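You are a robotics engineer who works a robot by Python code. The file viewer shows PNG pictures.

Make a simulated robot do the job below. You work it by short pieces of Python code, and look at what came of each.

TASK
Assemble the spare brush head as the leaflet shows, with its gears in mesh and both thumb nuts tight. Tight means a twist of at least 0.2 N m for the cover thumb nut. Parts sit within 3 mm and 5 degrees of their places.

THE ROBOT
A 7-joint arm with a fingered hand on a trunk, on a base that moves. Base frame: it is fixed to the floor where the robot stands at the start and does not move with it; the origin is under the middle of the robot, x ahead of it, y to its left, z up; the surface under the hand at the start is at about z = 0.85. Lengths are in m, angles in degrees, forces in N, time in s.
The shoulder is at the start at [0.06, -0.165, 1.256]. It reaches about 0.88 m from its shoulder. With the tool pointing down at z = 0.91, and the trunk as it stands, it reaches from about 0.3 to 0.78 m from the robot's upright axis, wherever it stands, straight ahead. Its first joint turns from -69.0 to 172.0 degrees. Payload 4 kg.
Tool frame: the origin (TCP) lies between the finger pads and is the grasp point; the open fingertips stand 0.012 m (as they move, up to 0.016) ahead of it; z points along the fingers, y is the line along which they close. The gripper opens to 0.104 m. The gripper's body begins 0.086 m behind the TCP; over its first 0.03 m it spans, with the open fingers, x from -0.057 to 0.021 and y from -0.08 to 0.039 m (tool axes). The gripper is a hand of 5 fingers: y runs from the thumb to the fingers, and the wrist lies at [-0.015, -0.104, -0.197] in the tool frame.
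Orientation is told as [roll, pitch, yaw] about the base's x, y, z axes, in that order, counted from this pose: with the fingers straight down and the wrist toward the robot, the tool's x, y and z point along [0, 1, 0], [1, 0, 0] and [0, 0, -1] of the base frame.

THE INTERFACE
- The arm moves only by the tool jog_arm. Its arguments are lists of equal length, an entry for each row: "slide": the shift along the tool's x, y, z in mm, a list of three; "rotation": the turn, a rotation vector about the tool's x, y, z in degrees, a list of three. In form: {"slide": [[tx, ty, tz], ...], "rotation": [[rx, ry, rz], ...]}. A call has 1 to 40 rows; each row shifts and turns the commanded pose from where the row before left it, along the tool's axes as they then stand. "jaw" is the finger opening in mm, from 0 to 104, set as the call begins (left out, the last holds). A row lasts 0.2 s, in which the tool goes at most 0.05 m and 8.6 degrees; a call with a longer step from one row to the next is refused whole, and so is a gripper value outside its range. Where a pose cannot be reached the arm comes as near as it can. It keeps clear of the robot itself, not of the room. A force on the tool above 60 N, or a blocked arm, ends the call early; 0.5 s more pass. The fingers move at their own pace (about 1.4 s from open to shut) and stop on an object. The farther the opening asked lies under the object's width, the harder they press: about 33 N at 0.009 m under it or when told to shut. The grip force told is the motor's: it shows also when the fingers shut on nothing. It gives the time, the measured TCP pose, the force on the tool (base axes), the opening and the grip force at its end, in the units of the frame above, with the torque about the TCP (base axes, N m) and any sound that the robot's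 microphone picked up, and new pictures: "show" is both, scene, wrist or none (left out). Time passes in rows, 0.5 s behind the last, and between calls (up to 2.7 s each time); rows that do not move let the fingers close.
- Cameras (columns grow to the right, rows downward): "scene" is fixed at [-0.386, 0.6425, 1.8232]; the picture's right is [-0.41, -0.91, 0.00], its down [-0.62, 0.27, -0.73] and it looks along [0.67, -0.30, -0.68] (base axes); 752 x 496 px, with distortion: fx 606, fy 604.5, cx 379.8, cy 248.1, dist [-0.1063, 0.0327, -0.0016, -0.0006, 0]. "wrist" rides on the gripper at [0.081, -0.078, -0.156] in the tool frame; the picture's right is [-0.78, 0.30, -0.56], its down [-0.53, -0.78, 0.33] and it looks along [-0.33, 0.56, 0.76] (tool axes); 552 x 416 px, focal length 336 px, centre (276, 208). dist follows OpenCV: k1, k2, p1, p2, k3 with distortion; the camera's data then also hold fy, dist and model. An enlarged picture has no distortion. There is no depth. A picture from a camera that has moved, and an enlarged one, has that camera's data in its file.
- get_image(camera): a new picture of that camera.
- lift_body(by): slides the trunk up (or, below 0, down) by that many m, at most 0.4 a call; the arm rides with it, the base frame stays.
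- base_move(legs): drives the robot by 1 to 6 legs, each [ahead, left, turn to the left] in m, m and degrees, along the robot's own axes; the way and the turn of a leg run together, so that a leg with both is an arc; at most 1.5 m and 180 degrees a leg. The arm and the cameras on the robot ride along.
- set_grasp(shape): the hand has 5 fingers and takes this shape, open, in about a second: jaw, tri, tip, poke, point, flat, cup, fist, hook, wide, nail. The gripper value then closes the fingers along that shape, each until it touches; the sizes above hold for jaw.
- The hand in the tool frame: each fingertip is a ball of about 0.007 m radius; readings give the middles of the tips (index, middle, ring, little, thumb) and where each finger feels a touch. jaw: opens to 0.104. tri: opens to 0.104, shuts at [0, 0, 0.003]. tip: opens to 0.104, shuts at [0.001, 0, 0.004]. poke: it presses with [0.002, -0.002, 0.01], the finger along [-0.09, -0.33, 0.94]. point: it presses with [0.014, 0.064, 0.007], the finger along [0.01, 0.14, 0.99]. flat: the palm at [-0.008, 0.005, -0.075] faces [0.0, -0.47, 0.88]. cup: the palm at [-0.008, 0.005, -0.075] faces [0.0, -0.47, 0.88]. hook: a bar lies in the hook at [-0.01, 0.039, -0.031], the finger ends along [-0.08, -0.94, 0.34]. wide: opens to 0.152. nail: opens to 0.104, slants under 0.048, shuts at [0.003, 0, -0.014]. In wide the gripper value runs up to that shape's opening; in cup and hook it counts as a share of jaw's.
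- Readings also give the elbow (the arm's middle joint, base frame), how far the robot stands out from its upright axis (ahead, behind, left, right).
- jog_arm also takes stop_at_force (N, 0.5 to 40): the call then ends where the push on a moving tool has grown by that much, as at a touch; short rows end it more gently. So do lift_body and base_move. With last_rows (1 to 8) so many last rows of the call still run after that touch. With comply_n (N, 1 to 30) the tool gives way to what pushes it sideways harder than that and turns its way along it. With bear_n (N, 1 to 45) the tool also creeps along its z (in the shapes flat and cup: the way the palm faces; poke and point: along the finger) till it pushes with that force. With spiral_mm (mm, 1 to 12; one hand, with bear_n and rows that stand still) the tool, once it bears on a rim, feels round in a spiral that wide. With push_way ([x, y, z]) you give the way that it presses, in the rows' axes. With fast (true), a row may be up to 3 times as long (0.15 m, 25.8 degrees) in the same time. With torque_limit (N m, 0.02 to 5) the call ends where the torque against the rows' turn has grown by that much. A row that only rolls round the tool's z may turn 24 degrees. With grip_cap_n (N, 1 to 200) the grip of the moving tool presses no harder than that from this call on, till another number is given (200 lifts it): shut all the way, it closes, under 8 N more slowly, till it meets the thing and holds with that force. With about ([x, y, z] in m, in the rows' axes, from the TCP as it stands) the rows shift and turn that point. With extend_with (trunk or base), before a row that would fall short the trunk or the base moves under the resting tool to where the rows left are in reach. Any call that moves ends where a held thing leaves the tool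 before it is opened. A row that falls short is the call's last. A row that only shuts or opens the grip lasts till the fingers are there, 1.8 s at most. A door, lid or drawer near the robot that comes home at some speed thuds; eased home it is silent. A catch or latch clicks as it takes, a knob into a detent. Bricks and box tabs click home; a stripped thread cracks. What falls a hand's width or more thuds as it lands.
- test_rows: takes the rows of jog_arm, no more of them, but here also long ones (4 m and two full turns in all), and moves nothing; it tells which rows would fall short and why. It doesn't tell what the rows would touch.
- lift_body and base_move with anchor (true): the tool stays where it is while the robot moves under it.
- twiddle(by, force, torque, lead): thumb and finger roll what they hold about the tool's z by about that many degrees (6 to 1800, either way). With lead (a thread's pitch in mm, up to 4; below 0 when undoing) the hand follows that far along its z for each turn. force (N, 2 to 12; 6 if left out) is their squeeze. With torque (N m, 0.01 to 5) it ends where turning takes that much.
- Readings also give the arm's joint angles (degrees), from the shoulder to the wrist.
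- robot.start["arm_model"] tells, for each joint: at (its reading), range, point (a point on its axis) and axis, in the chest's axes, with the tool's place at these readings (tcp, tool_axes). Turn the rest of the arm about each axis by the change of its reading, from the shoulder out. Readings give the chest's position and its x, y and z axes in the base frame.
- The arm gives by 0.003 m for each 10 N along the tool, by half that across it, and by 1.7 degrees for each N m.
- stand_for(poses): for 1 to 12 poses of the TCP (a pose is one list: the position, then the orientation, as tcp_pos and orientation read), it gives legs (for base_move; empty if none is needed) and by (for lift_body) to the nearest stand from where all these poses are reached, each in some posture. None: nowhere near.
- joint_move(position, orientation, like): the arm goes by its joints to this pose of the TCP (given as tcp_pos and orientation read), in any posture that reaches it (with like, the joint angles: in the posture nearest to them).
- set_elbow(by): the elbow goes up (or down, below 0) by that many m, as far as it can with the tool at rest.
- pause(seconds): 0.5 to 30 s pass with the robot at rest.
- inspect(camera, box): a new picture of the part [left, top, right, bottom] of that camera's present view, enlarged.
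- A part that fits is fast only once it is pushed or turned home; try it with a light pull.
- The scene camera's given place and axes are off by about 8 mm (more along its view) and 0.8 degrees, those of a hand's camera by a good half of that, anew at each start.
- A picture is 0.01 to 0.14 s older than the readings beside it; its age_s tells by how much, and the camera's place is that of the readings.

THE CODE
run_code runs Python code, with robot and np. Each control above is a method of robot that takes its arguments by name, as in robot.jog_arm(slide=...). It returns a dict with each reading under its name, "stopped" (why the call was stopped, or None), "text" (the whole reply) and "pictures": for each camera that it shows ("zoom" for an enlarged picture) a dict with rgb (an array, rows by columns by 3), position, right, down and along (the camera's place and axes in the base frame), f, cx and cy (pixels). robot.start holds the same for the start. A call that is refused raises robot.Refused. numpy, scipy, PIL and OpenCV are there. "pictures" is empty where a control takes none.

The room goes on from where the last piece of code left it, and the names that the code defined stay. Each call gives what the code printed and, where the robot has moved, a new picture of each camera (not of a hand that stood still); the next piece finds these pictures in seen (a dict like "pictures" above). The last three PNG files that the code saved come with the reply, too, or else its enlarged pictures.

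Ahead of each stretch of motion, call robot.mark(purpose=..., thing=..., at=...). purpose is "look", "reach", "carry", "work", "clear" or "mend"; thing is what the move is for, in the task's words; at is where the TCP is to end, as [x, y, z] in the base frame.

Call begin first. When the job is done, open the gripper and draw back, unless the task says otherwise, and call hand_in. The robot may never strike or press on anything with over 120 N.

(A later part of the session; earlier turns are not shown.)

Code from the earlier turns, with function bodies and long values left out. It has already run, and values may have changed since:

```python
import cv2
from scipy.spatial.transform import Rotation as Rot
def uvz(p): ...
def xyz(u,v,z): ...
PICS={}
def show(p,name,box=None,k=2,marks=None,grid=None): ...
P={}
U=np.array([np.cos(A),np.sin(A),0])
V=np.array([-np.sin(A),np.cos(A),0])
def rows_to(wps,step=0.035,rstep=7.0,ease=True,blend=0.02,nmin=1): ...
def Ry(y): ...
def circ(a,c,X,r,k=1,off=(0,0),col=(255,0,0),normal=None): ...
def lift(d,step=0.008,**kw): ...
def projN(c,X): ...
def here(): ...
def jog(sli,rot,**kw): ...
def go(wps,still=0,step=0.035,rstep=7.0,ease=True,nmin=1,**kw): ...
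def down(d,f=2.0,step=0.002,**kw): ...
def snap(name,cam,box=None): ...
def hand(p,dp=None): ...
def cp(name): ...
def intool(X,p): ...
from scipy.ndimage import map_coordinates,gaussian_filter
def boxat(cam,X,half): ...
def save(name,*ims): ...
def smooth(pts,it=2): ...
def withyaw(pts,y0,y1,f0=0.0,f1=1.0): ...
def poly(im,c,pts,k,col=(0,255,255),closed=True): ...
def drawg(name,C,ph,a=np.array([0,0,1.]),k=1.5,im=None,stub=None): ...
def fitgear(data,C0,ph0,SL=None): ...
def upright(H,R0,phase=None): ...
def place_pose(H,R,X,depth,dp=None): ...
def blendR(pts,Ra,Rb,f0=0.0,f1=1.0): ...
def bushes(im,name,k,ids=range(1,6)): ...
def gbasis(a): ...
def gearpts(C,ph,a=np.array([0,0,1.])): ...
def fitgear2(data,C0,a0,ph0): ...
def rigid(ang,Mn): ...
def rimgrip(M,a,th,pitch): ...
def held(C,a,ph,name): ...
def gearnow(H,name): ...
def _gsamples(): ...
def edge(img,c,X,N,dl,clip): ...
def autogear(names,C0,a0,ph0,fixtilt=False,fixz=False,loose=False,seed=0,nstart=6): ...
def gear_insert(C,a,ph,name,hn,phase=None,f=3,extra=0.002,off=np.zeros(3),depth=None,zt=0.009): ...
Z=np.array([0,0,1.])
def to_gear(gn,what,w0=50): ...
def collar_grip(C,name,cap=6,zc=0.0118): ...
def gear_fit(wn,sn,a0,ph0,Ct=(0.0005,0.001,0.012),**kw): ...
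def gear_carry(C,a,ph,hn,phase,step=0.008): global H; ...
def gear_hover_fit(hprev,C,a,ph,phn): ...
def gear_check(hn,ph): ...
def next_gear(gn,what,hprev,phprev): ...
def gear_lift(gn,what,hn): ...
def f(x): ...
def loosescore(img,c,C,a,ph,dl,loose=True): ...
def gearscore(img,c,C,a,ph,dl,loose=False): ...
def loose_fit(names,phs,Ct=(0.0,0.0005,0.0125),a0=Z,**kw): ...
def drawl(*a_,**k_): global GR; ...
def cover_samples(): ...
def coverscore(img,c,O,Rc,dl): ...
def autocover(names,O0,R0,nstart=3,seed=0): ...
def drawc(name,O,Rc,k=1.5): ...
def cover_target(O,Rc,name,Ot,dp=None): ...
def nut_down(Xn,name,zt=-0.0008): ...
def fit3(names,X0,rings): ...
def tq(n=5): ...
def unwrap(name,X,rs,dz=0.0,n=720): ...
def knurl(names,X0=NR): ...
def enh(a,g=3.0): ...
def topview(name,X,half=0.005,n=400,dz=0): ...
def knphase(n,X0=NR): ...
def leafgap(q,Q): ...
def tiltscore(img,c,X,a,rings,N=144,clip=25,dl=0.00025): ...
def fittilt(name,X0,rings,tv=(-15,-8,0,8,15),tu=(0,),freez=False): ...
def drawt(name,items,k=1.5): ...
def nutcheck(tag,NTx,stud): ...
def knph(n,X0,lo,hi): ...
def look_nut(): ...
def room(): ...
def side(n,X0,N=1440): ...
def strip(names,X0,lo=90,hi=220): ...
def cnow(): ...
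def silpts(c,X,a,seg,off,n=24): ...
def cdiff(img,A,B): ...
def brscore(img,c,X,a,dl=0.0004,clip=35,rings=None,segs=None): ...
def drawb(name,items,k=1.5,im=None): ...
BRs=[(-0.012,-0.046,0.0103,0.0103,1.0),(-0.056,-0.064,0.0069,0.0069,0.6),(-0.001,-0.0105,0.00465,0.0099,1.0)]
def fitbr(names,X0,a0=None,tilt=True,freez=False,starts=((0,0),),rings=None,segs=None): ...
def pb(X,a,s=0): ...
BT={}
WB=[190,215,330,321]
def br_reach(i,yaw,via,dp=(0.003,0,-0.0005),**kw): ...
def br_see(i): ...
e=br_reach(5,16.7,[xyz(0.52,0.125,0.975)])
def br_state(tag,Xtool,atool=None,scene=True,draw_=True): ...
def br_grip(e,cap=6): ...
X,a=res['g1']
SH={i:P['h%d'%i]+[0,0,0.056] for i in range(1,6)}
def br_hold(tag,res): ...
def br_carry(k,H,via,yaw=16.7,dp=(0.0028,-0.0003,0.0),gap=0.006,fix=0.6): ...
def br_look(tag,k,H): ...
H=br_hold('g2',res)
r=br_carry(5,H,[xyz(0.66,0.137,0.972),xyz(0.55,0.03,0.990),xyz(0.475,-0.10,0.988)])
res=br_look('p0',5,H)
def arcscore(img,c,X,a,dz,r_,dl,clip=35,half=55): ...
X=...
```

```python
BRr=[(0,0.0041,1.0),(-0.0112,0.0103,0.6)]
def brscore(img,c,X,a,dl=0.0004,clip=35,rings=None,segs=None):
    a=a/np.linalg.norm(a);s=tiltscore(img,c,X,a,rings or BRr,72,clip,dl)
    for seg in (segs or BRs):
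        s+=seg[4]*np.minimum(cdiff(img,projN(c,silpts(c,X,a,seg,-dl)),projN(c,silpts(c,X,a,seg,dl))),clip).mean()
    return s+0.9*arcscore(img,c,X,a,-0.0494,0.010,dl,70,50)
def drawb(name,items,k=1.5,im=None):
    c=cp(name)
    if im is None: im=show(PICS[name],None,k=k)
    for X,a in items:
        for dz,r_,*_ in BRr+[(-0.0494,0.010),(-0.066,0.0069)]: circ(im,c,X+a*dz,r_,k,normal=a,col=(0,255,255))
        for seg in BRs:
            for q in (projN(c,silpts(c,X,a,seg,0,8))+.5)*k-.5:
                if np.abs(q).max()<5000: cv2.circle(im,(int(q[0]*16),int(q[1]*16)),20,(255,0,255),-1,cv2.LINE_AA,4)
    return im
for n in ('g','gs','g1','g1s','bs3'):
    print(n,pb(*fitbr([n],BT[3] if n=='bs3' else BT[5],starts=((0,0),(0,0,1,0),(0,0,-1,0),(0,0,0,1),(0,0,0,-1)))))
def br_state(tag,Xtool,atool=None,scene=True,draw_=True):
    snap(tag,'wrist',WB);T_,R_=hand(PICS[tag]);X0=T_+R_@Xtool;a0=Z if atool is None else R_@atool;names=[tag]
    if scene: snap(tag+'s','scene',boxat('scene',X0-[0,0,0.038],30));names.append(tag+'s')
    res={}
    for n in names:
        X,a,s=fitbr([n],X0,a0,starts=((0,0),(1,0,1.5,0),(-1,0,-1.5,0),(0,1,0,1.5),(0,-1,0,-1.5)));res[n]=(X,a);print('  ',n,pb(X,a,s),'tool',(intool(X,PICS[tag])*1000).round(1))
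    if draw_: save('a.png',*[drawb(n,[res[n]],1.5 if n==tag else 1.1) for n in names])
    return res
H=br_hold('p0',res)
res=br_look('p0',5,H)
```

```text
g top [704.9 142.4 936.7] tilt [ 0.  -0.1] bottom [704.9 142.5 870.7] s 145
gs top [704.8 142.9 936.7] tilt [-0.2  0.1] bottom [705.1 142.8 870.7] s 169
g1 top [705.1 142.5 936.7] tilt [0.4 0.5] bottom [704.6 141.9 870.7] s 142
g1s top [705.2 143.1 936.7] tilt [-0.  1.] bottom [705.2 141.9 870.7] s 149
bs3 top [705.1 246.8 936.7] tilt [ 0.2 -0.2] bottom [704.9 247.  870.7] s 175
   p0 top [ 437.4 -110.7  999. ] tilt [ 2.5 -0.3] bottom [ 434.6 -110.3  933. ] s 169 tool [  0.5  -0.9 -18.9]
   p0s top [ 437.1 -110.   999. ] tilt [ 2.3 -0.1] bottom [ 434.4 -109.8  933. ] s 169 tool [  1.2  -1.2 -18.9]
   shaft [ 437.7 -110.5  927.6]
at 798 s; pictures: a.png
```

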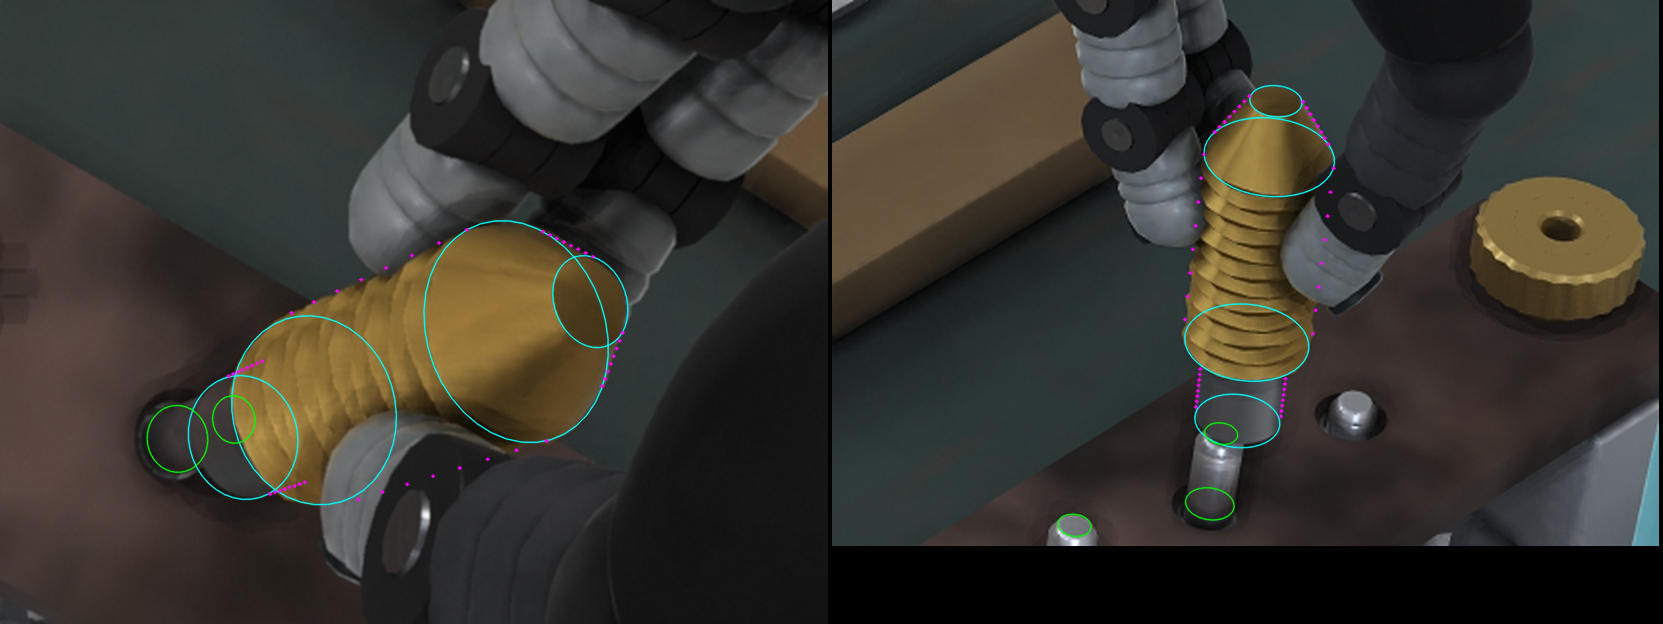

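```python
def br_align(tag,res,k,gap=0.002,gain=0.85):
    X=np.mean([v[0] for v in res.values()],0);a=np.mean([v[1] for v in res.values()],0);a/=np.linalg.norm(a)
    p,R=here();T_,R_=hand(PICS[tag]);Q=Rot.from_rotvec(np.cross(a,Z)).as_matrix()
    B=X-a*0.066;Tn=SH[k]+[0,0,gap]+Q@(T_-B);d=Tn-T_;d[:2]*=gain
    print('   move',(uvz(d)*1000).round(1),'rot',np.degrees(np.arccos(a[2])).round(1));assert np.linalg.norm(d[:2])<0.008 and -0.008<d[2]<0.003
    return p+d,Q@R
q,Rn=br_align('p0',res,5)
r=go([(q,Rn)],step=0.002,rstep=1.0)
H=br_hold('p0',res)
res=br_look('p1',5,H)
```

```text
move [ 1.  -0.2 -3.3] rot 2.4
t 798.7 uvz [ 439.7 -109.8  978. ] ori [0.6, -1.4, 16.4] F [-0.3, -0.2, 0.5] T [0.0, 0.04, 0.01] w 0.0087 ff 6.0 stop None
   | touch: [[0.0067, 0.0045, 0.0045], [-0.0062, 0.0054, 0.0042], -, -, [-0.0002, -0.0113, 0.0032]]
   cmd [ 436.8347 -110.0497  977.3137] read-cmd [2.9 0.3 0.7] [-0.2  -0.16 -0.32]
   p1 top [ 437.2 -109.8  995.6] tilt [-0.8 -0.4] bottom [ 438.1 -109.3  929.6] s 165 tool [  0.2  -1.7 -19. ]
   p1s top [ 437.9 -110.5  995.6] tilt [-1.3 -0.2] bottom [ 439.4 -110.2  929.6] s 172 tool [ -0.5  -1.  -19. ]
   shaft [ 437.7 -110.5  927.6]
at 799 s; pictures: scene, wrist, a.png
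```

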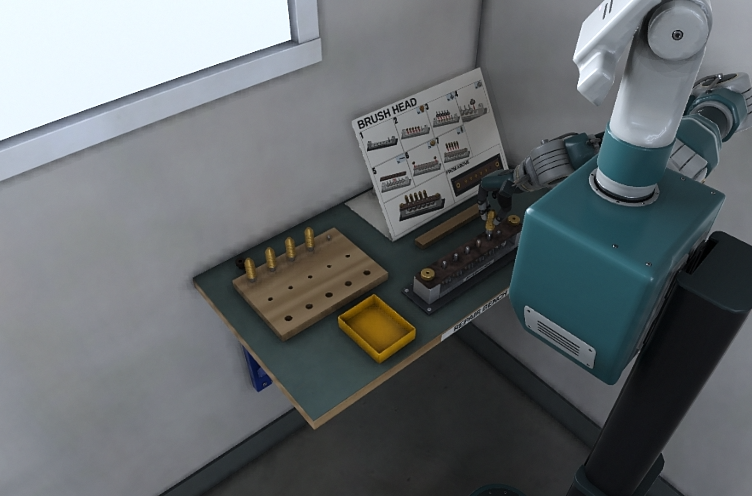

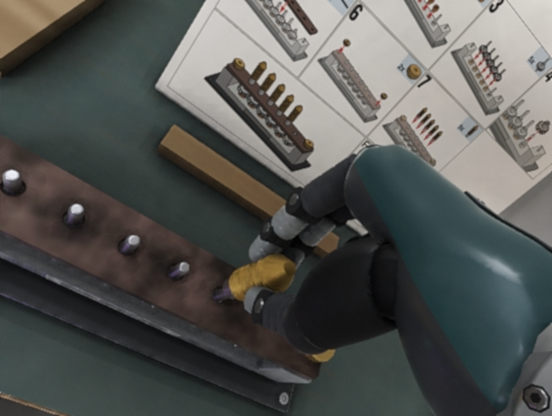

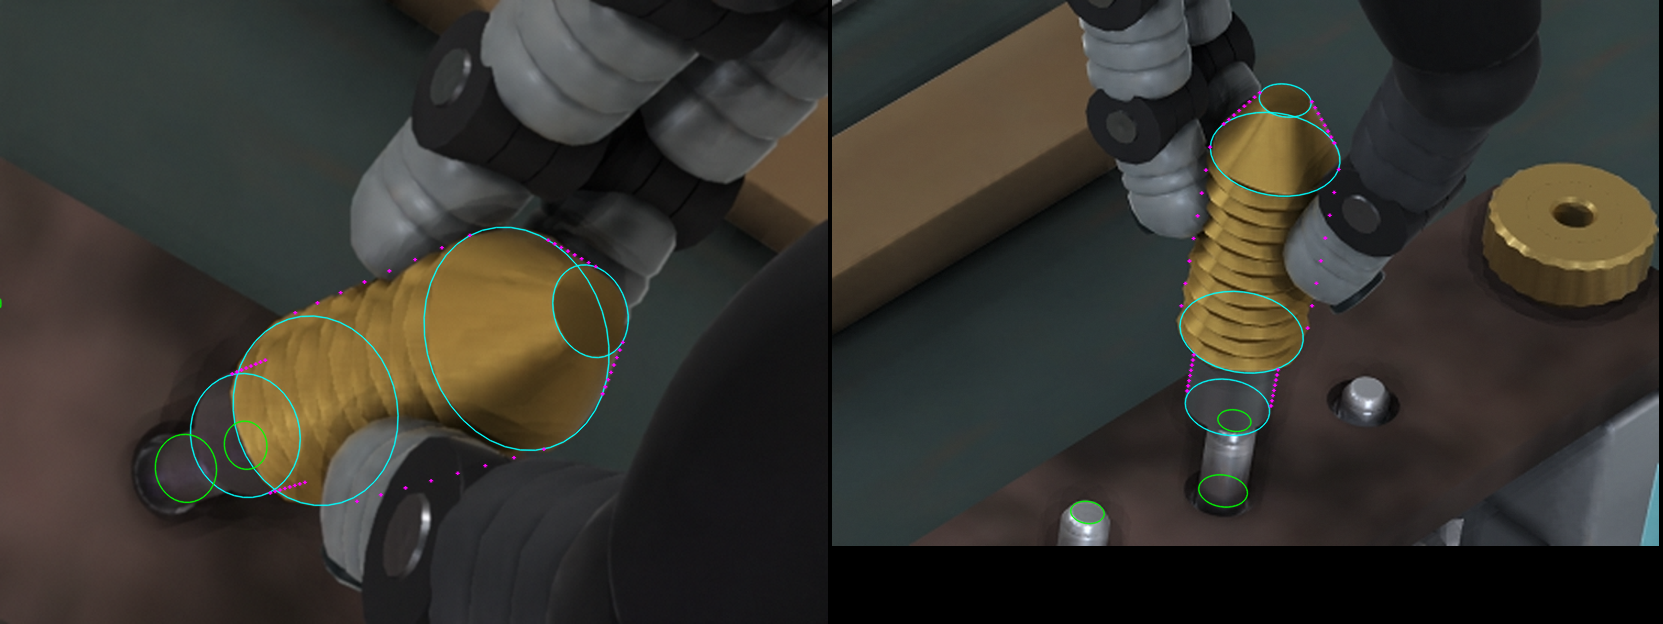

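```python
def br_insert(lat,depth,f=3.0,step=0.002):
    p,R=here();n=int(np.ceil(depth/step));dz=np.array([0,0,-depth/n*1000])
    rows=[list(R.T@(dz*0.5+lat*1000)),list(R.T@(dz*0.5))]+[list(R.T@dz)]*(n-1)
    return jog(rows,[[0,0,0]]*len(rows),stop_at_force=f)
H=br_hold('p1',res)
r=br_insert(-0.0007*U-0.0002*V,0.018)
res=br_look('p2',5,H)
```

```text
t 801.3 uvz [ 440.  -111.2  959.1] ori [0.6, -1.6, 16.5] F [-0.1, 0.2, 0.3] T [0.01, 0.0, 0.0] w 0.0087 ff 5.8 stop None
   | touch: [[0.0065, 0.0055, 0.0043], [-0.0066, 0.005, 0.0045], -, -, [-0.0005, -0.0114, 0.003]]
   cmd [ 436.1347 -110.2497  959.3137] read-cmd [ 3.9 -1.  -0.2] [-0.14 -0.35 -0.22]
   p2 top [ 438.6 -110.9  976.9] tilt [ 0.5 -0.7] bottom [ 438.1 -110.1  910.9] s 169 tool [ -0.2  -0.8 -18.9]
   p2s top [ 439.  -111.6  976.9] tilt [ 0.  -0.6] bottom [ 438.9 -110.9  910.9] s 179 tool [ -0.9  -0.5 -18.9]
   shaft [ 437.7 -110.5  927.6]
at 801 s; pictures: scene, wrist, a.png
```

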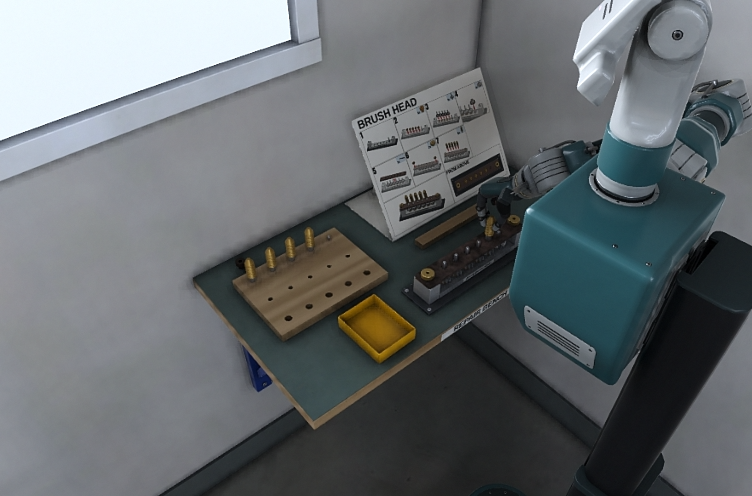

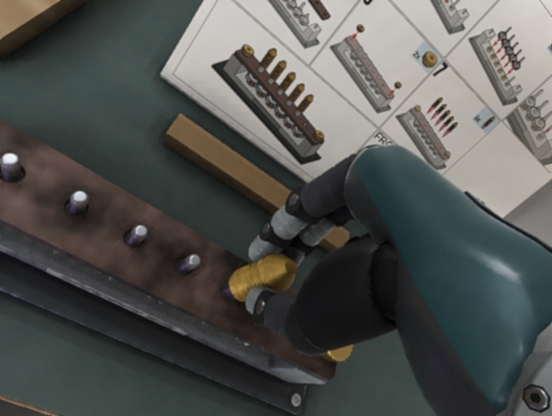

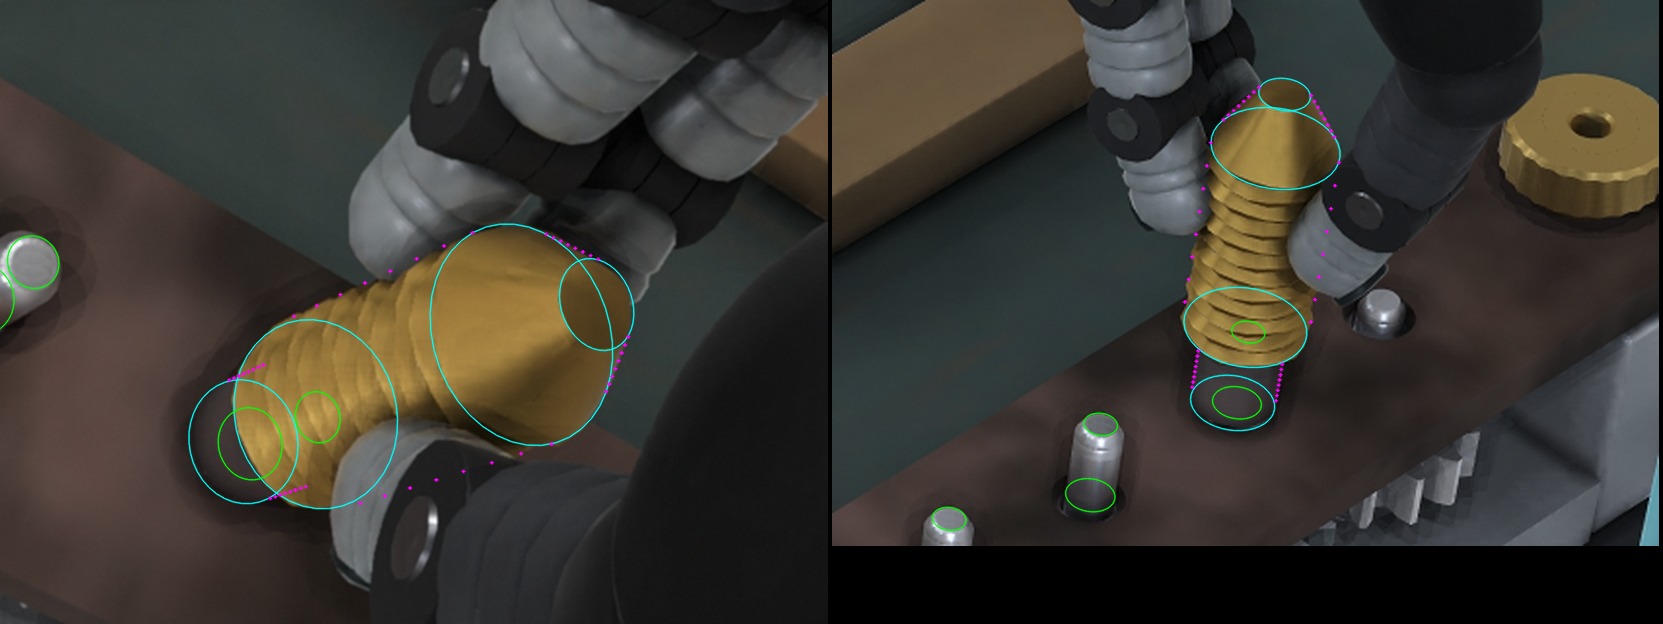

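```python
robot.mark(purpose='work',thing='brush',at=list(here()[0]-[0,0,0.003]))
r=down(0.006,5.0,0.001,grip_cap_n=14)
H=br_hold('p2',res)
res=br_look('p3',5,H)
```

```text
t 802.6 uvz [ 440.1 -111.   959.1] ori [0.5, -1.6, 16.6] F [-0.1, -0.3, 2.1] T [-0.01, 0.02, 0.04] w 0.0087 ff 13.9 stop stopped in row 4: the force on the tool changed by as much as was asked; the commanded pose now lies on the row's line, as far along as the tool got
   | touch: [[0.0062, 0.0051, 0.0038], [-0.0062, 0.0057, 0.0039], -, -, [-0.0002, -0.0109, 0.0032]]
   | heard: snap
   cmd [ 436.1347 -110.2497  959.1137] read-cmd [ 3.9 -0.8 -0. ] [-0.24 -0.38 -0.12]
   p3 top [ 439.1 -110.5  976.8] tilt [0.7 0. ] bottom [ 438.3 -110.5  910.8] s 164 tool [  0.   -0.4 -18.9]
   p3s top [ 439.5 -111.1  976.8] tilt [0.  0.2] bottom [ 439.4 -111.3  910.8] s 178 tool [ -0.6  -0.  -18.9]
   shaft [ 437.7 -110.5  927.6]
at 803 s; pictures: scene, wrist, a.png
```

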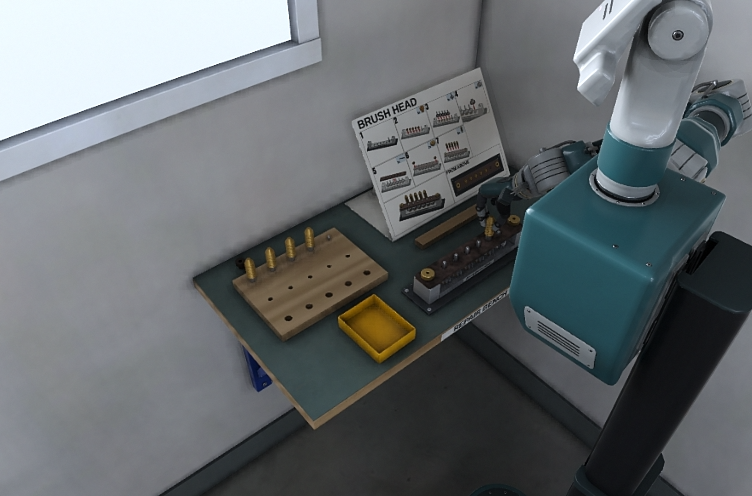

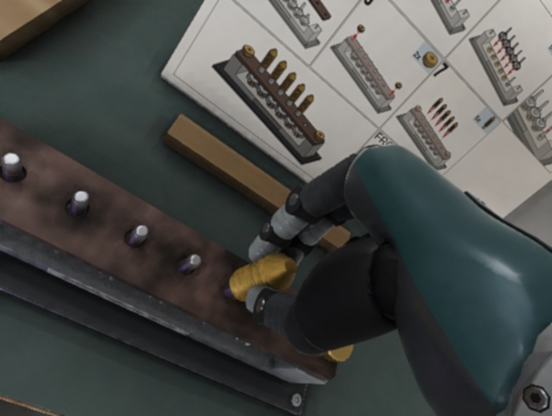

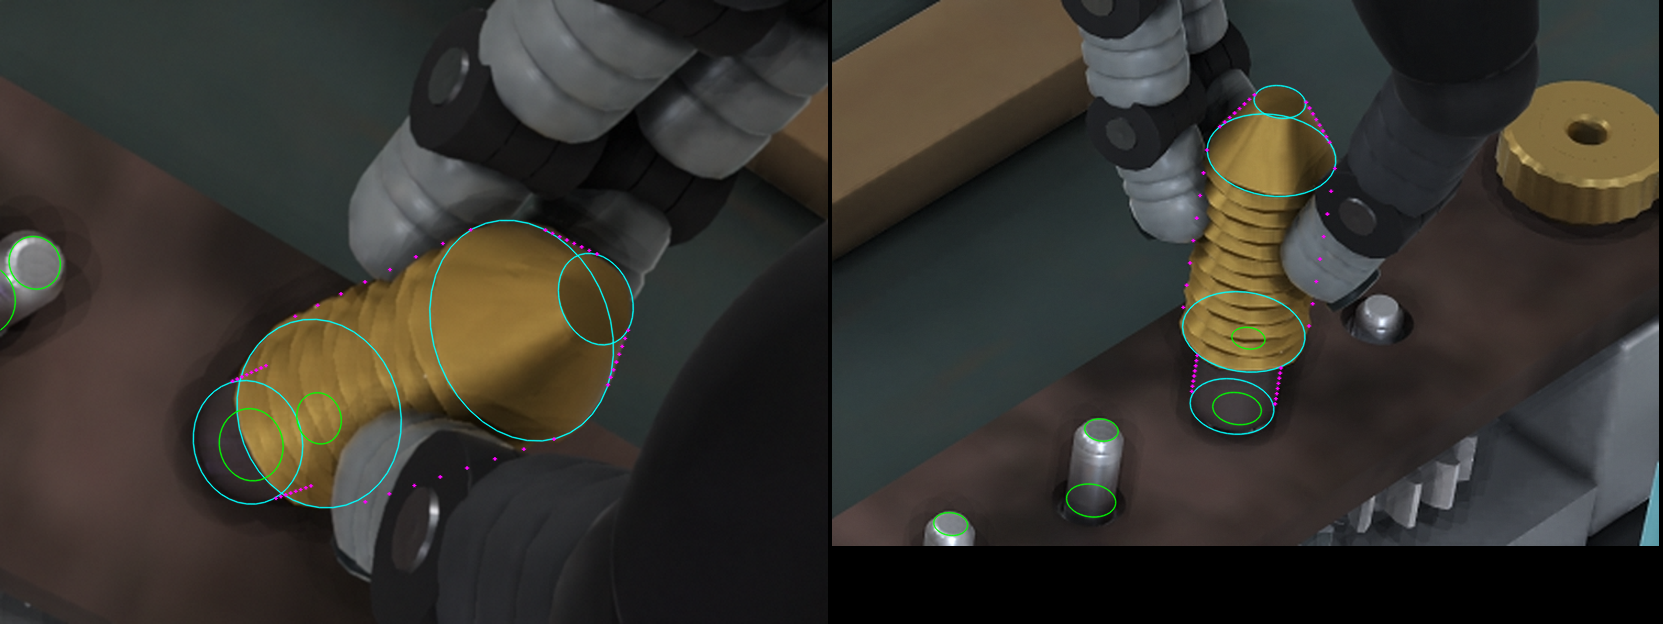

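```python
def br_release(k):
    p,R=here();robot.mark(purpose='clear',thing='brush',at=list(p+[0,0,0.036]))
    rows=[[0,0,0],[0,0,0]]+[list(R.T@np.array([0,0,h])) for h in (4,9,12,11)]
    r=jog(rows,[[0,0,0]]*6,jaw=40)
    snap('d%d'%k,'scene',boxat('scene',SH[k]+[0,0,0.016],30));X,a,s=fitbr(['d%d'%k],np.r_[SH[k][:2],0.978]);print('   placed',k,pb(X,a,s))
    save('b.png',drawb('d%d'%k,[(X,a)],1.1))
br_release(5)
e=br_reach(4,16.7,[xyz(0.46,-0.06,1.008),xyz(0.58,0.16,0.995)],dp=(0.004,0,0))
```

```text
t 805.5 uvz [ 441.  -109.   995.1] ori [0.6, -1.5, 16.5] F [0.3, 0.0, -0.2] T [-0.03, -0.03, 0.03] w 0.0386 ff 0.1 stop None
   cmd [ 436.1347 -110.2497  995.1137] read-cmd [ 4.8  1.2 -0. ] [-0.17 -0.25 -0.22]
   placed 5 top [ 438.3 -110.   978. ] tilt [-0. -0.] bottom [ 438.3 -110.   912. ] s 196
leaflet gap 107
t 811.2 uvz [708.1 194.6 918.7] ori [-0.1, -0.3, 16.5] F [0.7, 0.4, -0.2] T [0.0, 0.01, 0.0] w 0.0386 ff 0.1 stop None
   cmd [701.4037 194.7564 918.2298] read-cmd [ 6.7 -0.1  0.5] [-0.01 -0.32 -0.2 ]
top [705.1 194.9 936.7] tilt [0. 0.] bottom [705.1 194.9 870.7] s 142 in tool [  0.03  -2.67 -19.5 ] [[8.6, 26.700000000000003, 3.3], [-8.1, 26.9, 3.3], [-0.5, -28.5, 3.5]]
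at 811 s; pictures: scene, wrist, b.png, a.png
```

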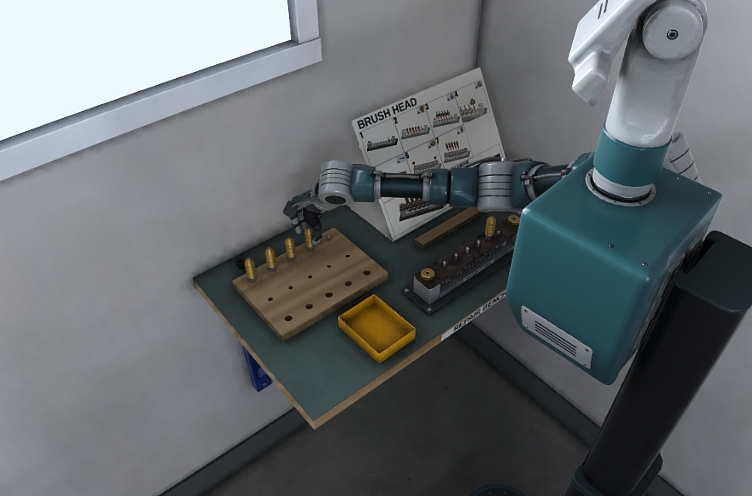

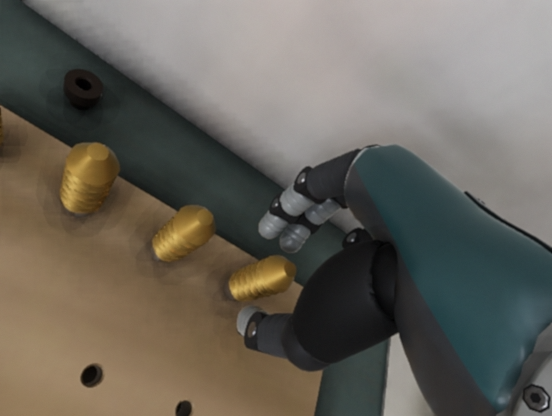

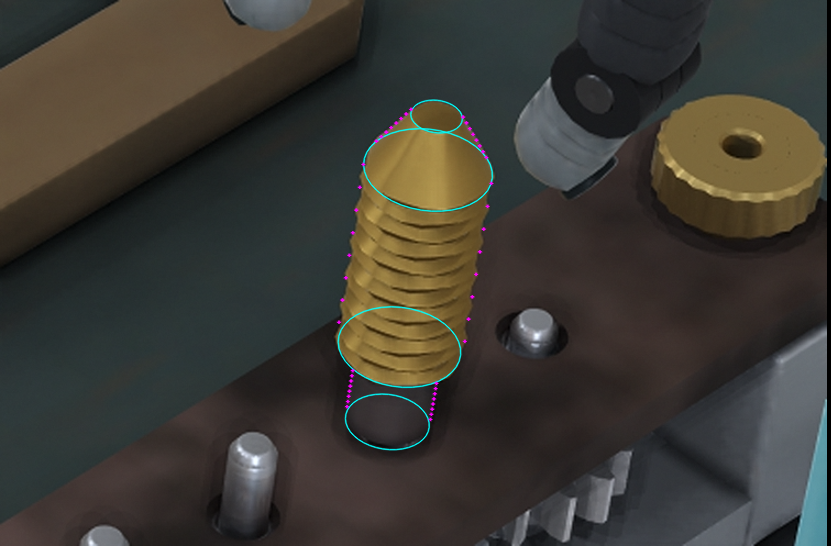

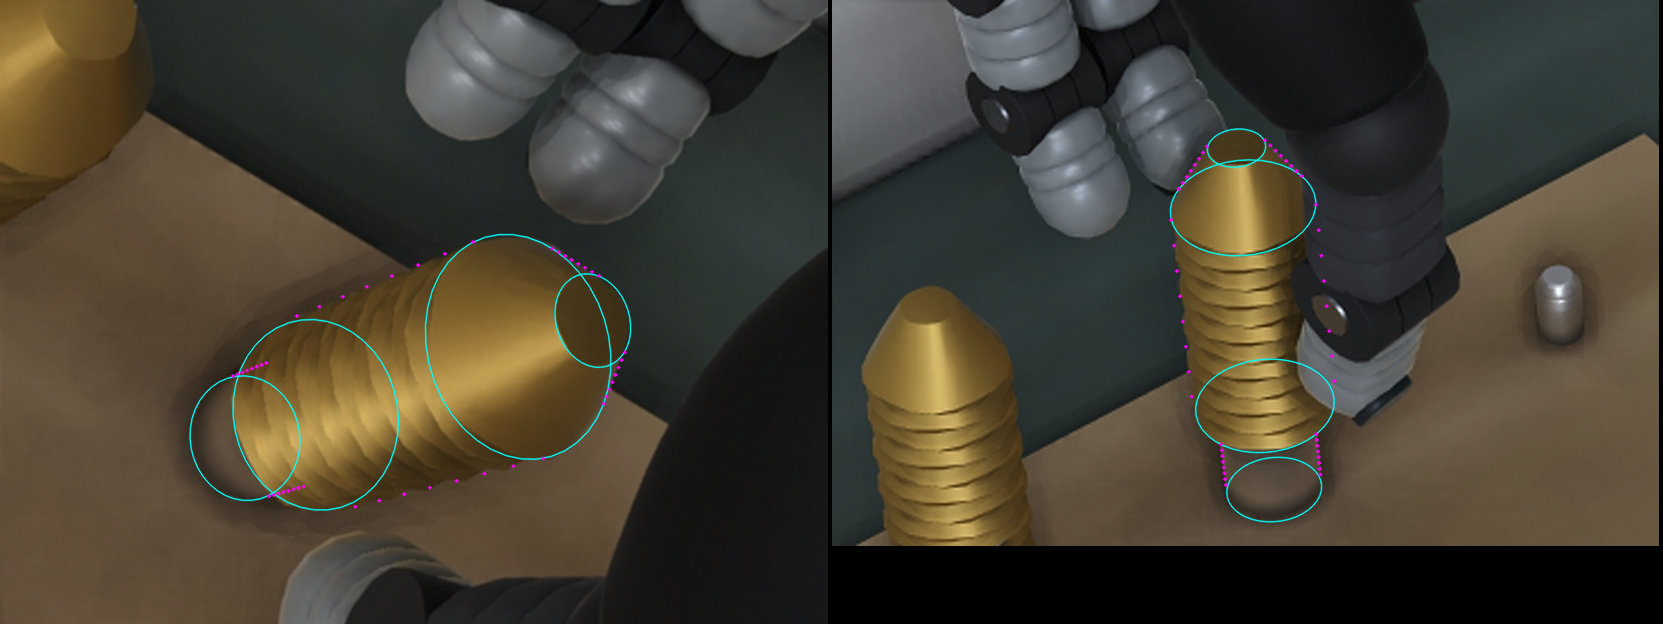

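```python
def br_take(e,k,via,yaw=16.7,dp=(0.0028,-0.0003,0.0)):
    r=br_grip(e)
    res=br_state('g1',np.array([0.0002,-0.001,e[2]]),scene=False)
    X,a=res['g1']
    if not(sum(t is not None for t in r['touch'])==3 and a[2]>np.cos(np.radians(4))): print('CHECK GRIP');return None,res
    robot.mark(purpose='carry',thing='brush',at=list(SH[k]+[0,0,0.032]))
    r=lift(0.022,step=0.0055)
    res=br_state('g2',intool(X,PICS['g1']),scene=False);X,a=res['g2']
    if not(r['gripper_width']>0.007 and r['stopped'] is None and a[2]>np.cos(np.radians(6))): print('CHECK LIFT');return None,res
    H=br_hold('g2',res)
    r=br_carry(k,H,via,yaw,dp,gap=0.005,fix=0.0)
    return H,br_look('p0',k,H)
H,res=br_take(e,4,[xyz(0.66,0.183,0.972),xyz(0.55,0.06,0.990),xyz(0.475,-0.06,0.987)])
```

```text
t 813.3 uvz [705.4 193.  917.4] ori [-0.1, -0.3, 16.5] F [0.1, 0.0, 0.8] T [0.01, 0.0, 0.01] w 0.0113 ff 4.0 stop None
   | mean force: [0.11, -0.09, 0.21]
   | touch: [[0.0056, 0.0076, 0.0037], [-0.007, 0.0057, 0.0045], -, -, [-0.0001, -0.0101, 0.0026]]
   cmd [700.2301 194.7564 918.2298] read-cmd [ 5.2 -1.7 -0.8] [-0.01 -0.32 -0.2 ]
[[8.8, 12.200000000000001, 4.3], [-9.4, 10.4, 4.2], [0.2, -16.1, 3.1]]
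   g1 top [705.8 194.3 936.7] tilt [1.2 0.8] bottom [704.4 193.4 870.7] s 141 tool [  0.5  -0.1 -19.5]
t 814.9 uvz [706.  194.1 939.7] ori [-0.1, -0.3, 16.5] F [0.8, 0.2, -0.2] T [0.03, 0.01, -0.01] w 0.0117 ff 4.1 stop None
   | touch: [[0.0064, 0.0062, 0.0036], [-0.0071, 0.0049, 0.0038], -, -, [-0.0005, -0.0101, 0.0028]]
   cmd [700.2301 194.7564 940.2298] read-cmd [ 5.7 -0.6 -0.5] [-0.01 -0.32 -0.2 ]
   g2 top [706.3 194.4 958.7] tilt [1.9 0.3] bottom [704.1 194.1 892.8] s 141 tool [  0.2   0.2 -19.5]
target [437.2729 -75.1861 979.0569] rows 39 step 0.010618556591862843 leaflet gap 77
t 823.2 uvz [440.3 -74.3 979.1] ori [-0.3, -0.1, 16.5] F [-0.2, 0.0, -0.7] T [0.0, -0.04, 0.0] w 0.0114 ff 4.2 stop None
   | touch: [[0.0046, 0.0057, 0.0044], [-0.0064, 0.0061, 0.0046], -, -, [-0.0001, -0.0101, 0.0034]]
   cmd [437.2729 -75.1861 979.0569] read-cmd [3.1 0.9 0. ] [-0.26 -0.18 -0.2 ]
   p0 top [440.4 -74.2 997.7] tilt [2.5 0.9] bottom [437.5 -75.2 931.8] s 167 tool [ -0.    0.1 -19.5]
   p0s top [440.7 -74.3 997.7] tilt [2.1 0.7] bottom [438.3 -75.1 931.7] s 179 tool [ -0.1   0.4 -19.5]
   shaft [437.7 -75.5 927.6]
at 823 s; pictures: scene, wrist, a.png
```

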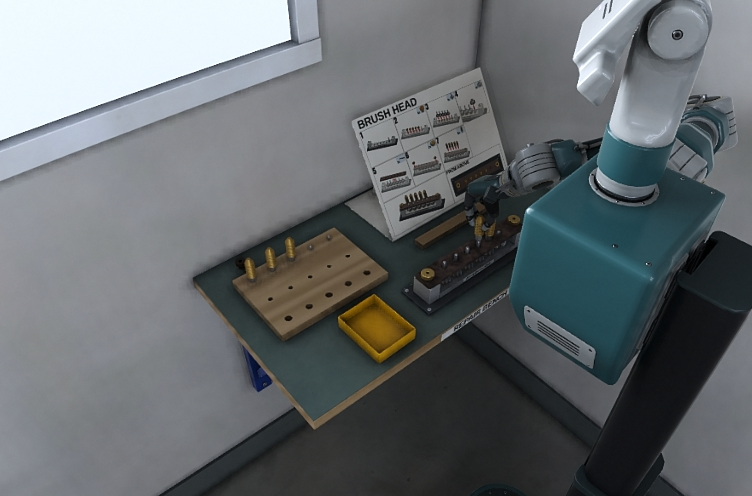

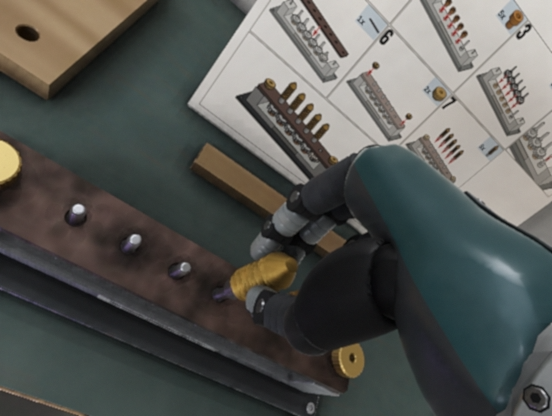

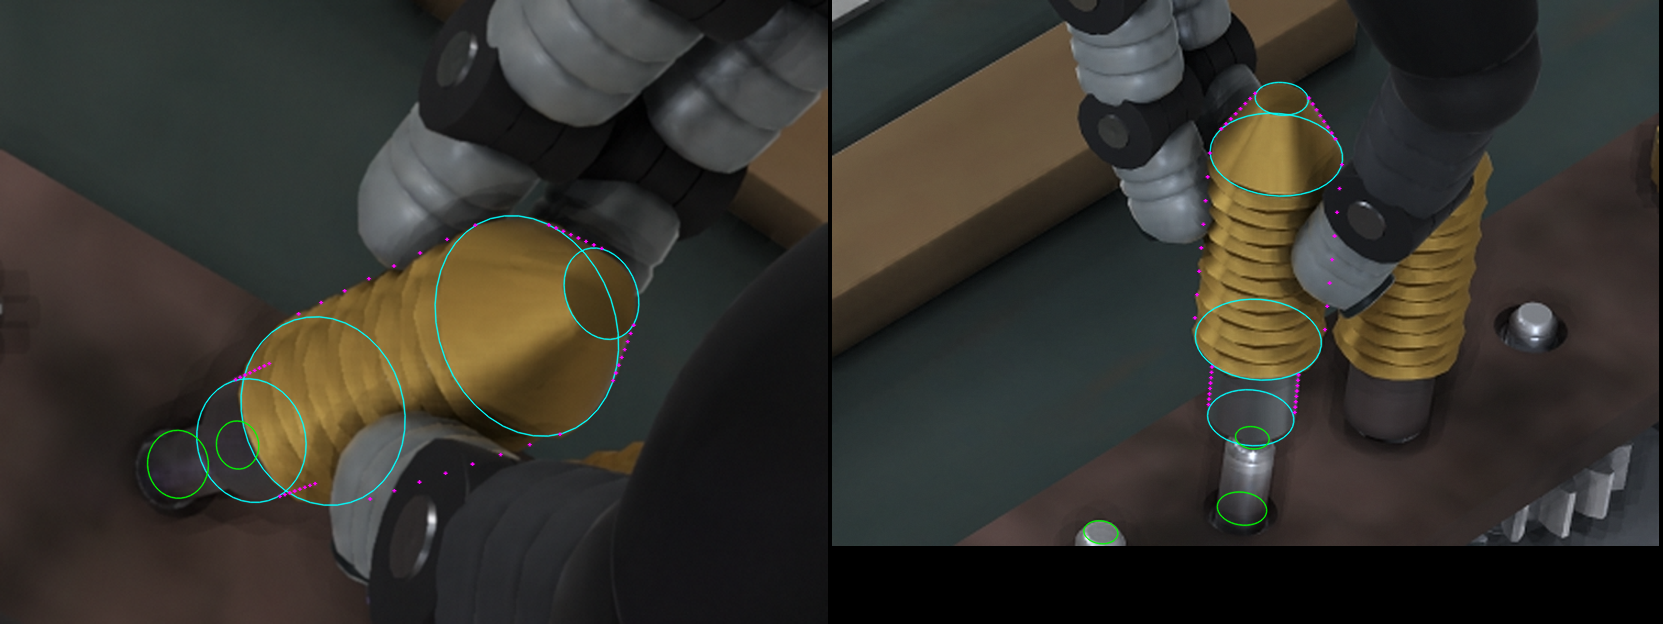

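```python
def br_put(tag,res,k):
    X=np.mean([v[0] for v in res.values()],0);a=np.mean([v[1] for v in res.values()],0);a/=np.linalg.norm(a)
    p,R=here();T_,R_=hand(PICS[tag]);B=X-a*0.066;lat=(SH[k]-B)*[1,1,0];gap=B[2]-SH[k][2]
    print('   lat',(uvz(lat)*1000).round(1),'gap',round(gap*1000,1));assert np.linalg.norm(lat)<0.0016 and 0.0005<gap<0.008
    lat=lat*0.6;Q=Rot.from_rotvec(np.cross(a,Z)*0.8).as_matrix()
    w1=p+lat+[0,0,-0.001];w2=p+lat+[0,0,-gap-0.003]
    w3=p+(B+lat+Q@(T_-B)-T_)+[0,0,-gap-0.0135]
    r=go([(w1,R),(w2,R),(w3,Q@R)],step=0.0025,rstep=2,ease=False,stop_at_force=3.0)
    if r['stopped'] and 'snap' not in r['text']: return r
    if 'snap' not in r['text']:
        robot.mark(purpose='work',thing='brush',at=list(here()[0]-[0,0,0.003]))
        r=down(0.008,5.0,0.00115,grip_cap_n=14)
    return r
H=br_hold('p0',res)
r=br_put('p0',res,4)
res=br_look('p3',4,H)
```

```text
lat [-0.2 -0.3 -0. ] gap 4.1
t 825.1 uvz [438.4 -74.3 962.2] ori [0.6, -1.8, 16.4] F [-0.3, 0.3, 0.2] T [0.0, 0.01, -0.03] w 0.0114 ff 4.3 stop None
   | touch: [[0.0054, 0.0052, 0.0039], [-0.0058, 0.0065, 0.0039], -, -, [-0.0001, -0.0097, 0.0031]]
   cmd [435.6606 -75.8798 961.4681] read-cmd [2.8 1.6 0.7] [-0.04 -0.   -0.29]
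t 826.9 uvz [439.7 -75.4 959.4] ori [0.6, -1.8, 16.4] F [-0.5, -0.3, 1.1] T [-0.01, 0.03, -0.02] w 0.0102 ff 13.2 stop stopped in row 6: the force on the tool changed by as much as was asked; the commanded pose now lies on the row's line, as far along as the tool got
   | touch: [[0.0061, 0.0059, 0.0025], [-0.0051, 0.0058, 0.0034], -, -, [0.0007, -0.01, 0.0033]]
   | heard: snap
   cmd [435.6606 -75.8798 959.411 ] read-cmd [ 4.   0.5 -0. ] [-0.04 -0.   -0.29]
   p3 top [439.3 -75.  977.8] tilt [ 0.6 -0.1] bottom [438.6 -74.8 911.8] s 168 tool [  0.6   0.3 -19.5]
   p3s top [439.2 -75.1 977.8] tilt [0.5 0.1] bottom [438.6 -75.2 911.8] s 181 tool [  0.4   0.2 -19.5]
   shaft [437.7 -75.5 927.6]
at 827 s; pictures: scene, wrist, a.png
```

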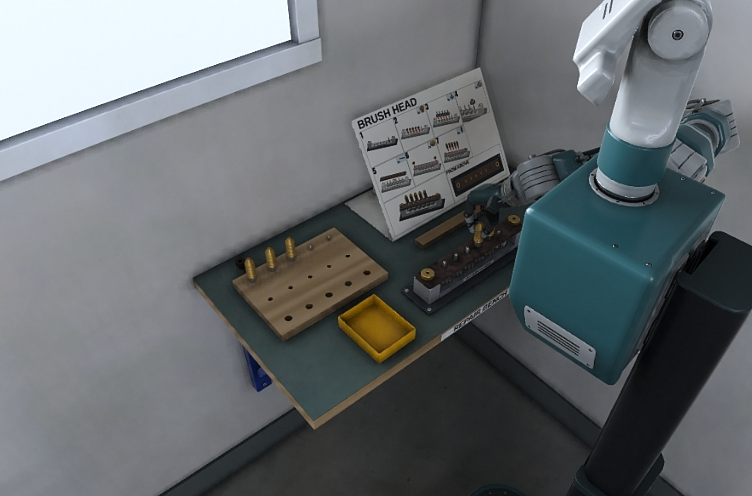

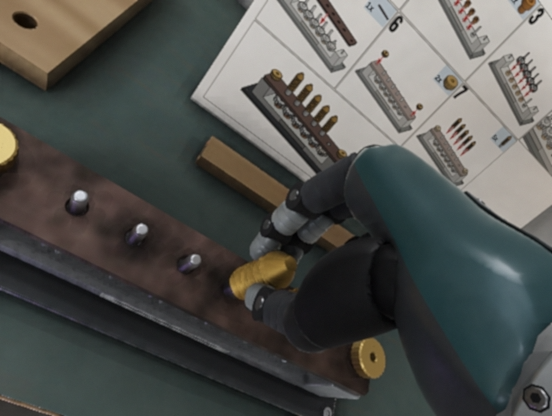

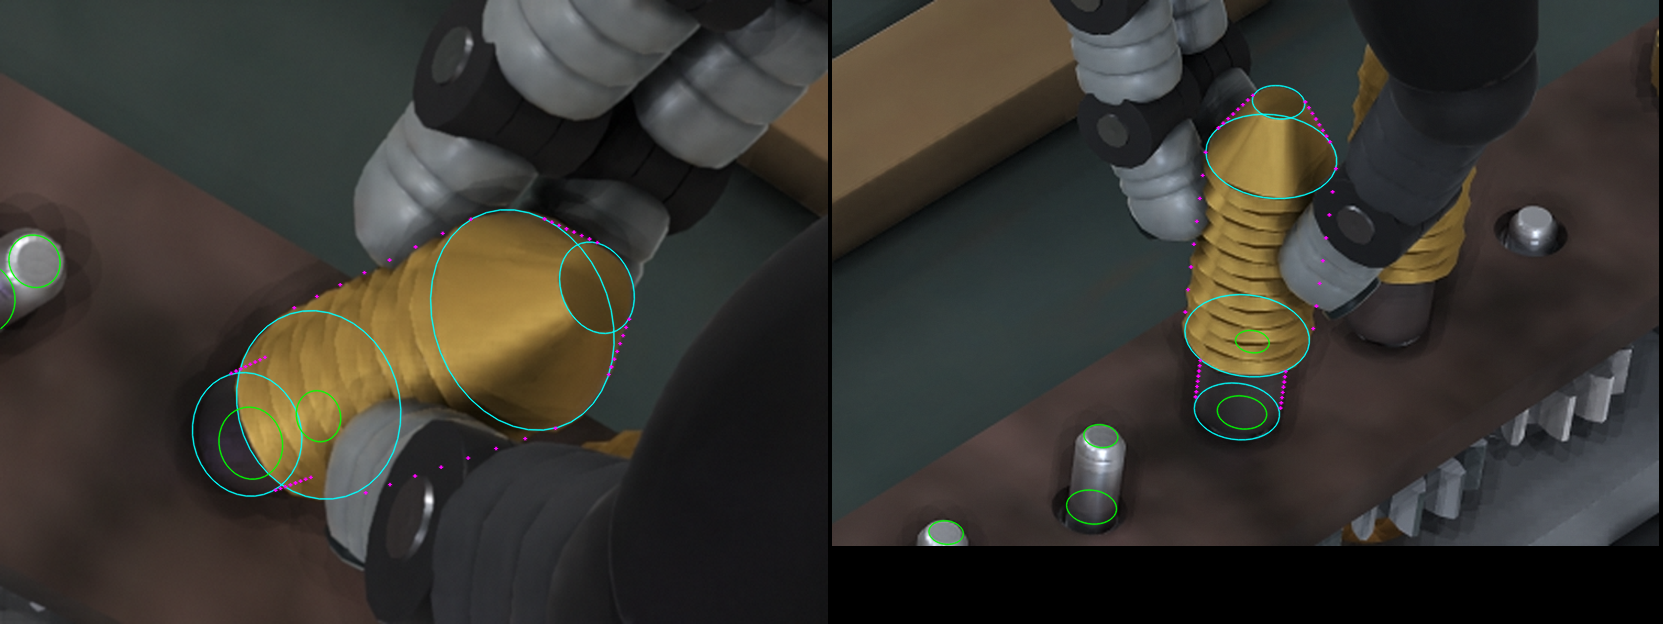

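```python
br_release(4)
e=br_reach(3,22,[xyz(0.46,-0.03,1.008),xyz(0.58,0.20,0.995)],dp=(0.0052,0,0))
```

```text
t 829.8 uvz [438.3 -76.2 996.1] ori [0.6, -1.8, 16.4] F [-0.7, 0.5, 0.2] T [0.01, 0.02, -0.01] w 0.0385 ff 0.1 stop None
   cmd [435.6606 -75.8798 995.411 ] read-cmd [ 2.6 -0.3  0.7] [-0.04 -0.   -0.29]
   placed 4 top [438.5 -75.4 978. ] tilt [ 0.1 -0.1] bottom [438.3 -75.2 912. ] s 196
leaflet gap 133
t 835.2 uvz [707.  247.  917.6] ori [-0.2, -0.4, 21.5] F [-0.3, 0.9, 0.3] T [0.03, -0.01, -0.04] w 0.0385 ff 0.1 stop None
   cmd [700.2091 246.7467 918.2454] read-cmd [ 6.8  0.2 -0.6] [-0.04 -0.45 -0.5 ]
top [705.5 245.9 936.7] tilt [0. 0.] bottom [705.5 245.9 870.7] s 140 in tool [ -0.42  -0.85 -20.33] [[8.3, 27.0, 3.5], [-9.2, 26.700000000000003, 4.0], [0.0, -28.299999999999997, 3.3]]
at 835 s; pictures: scene, wrist, b.png, a.png
```

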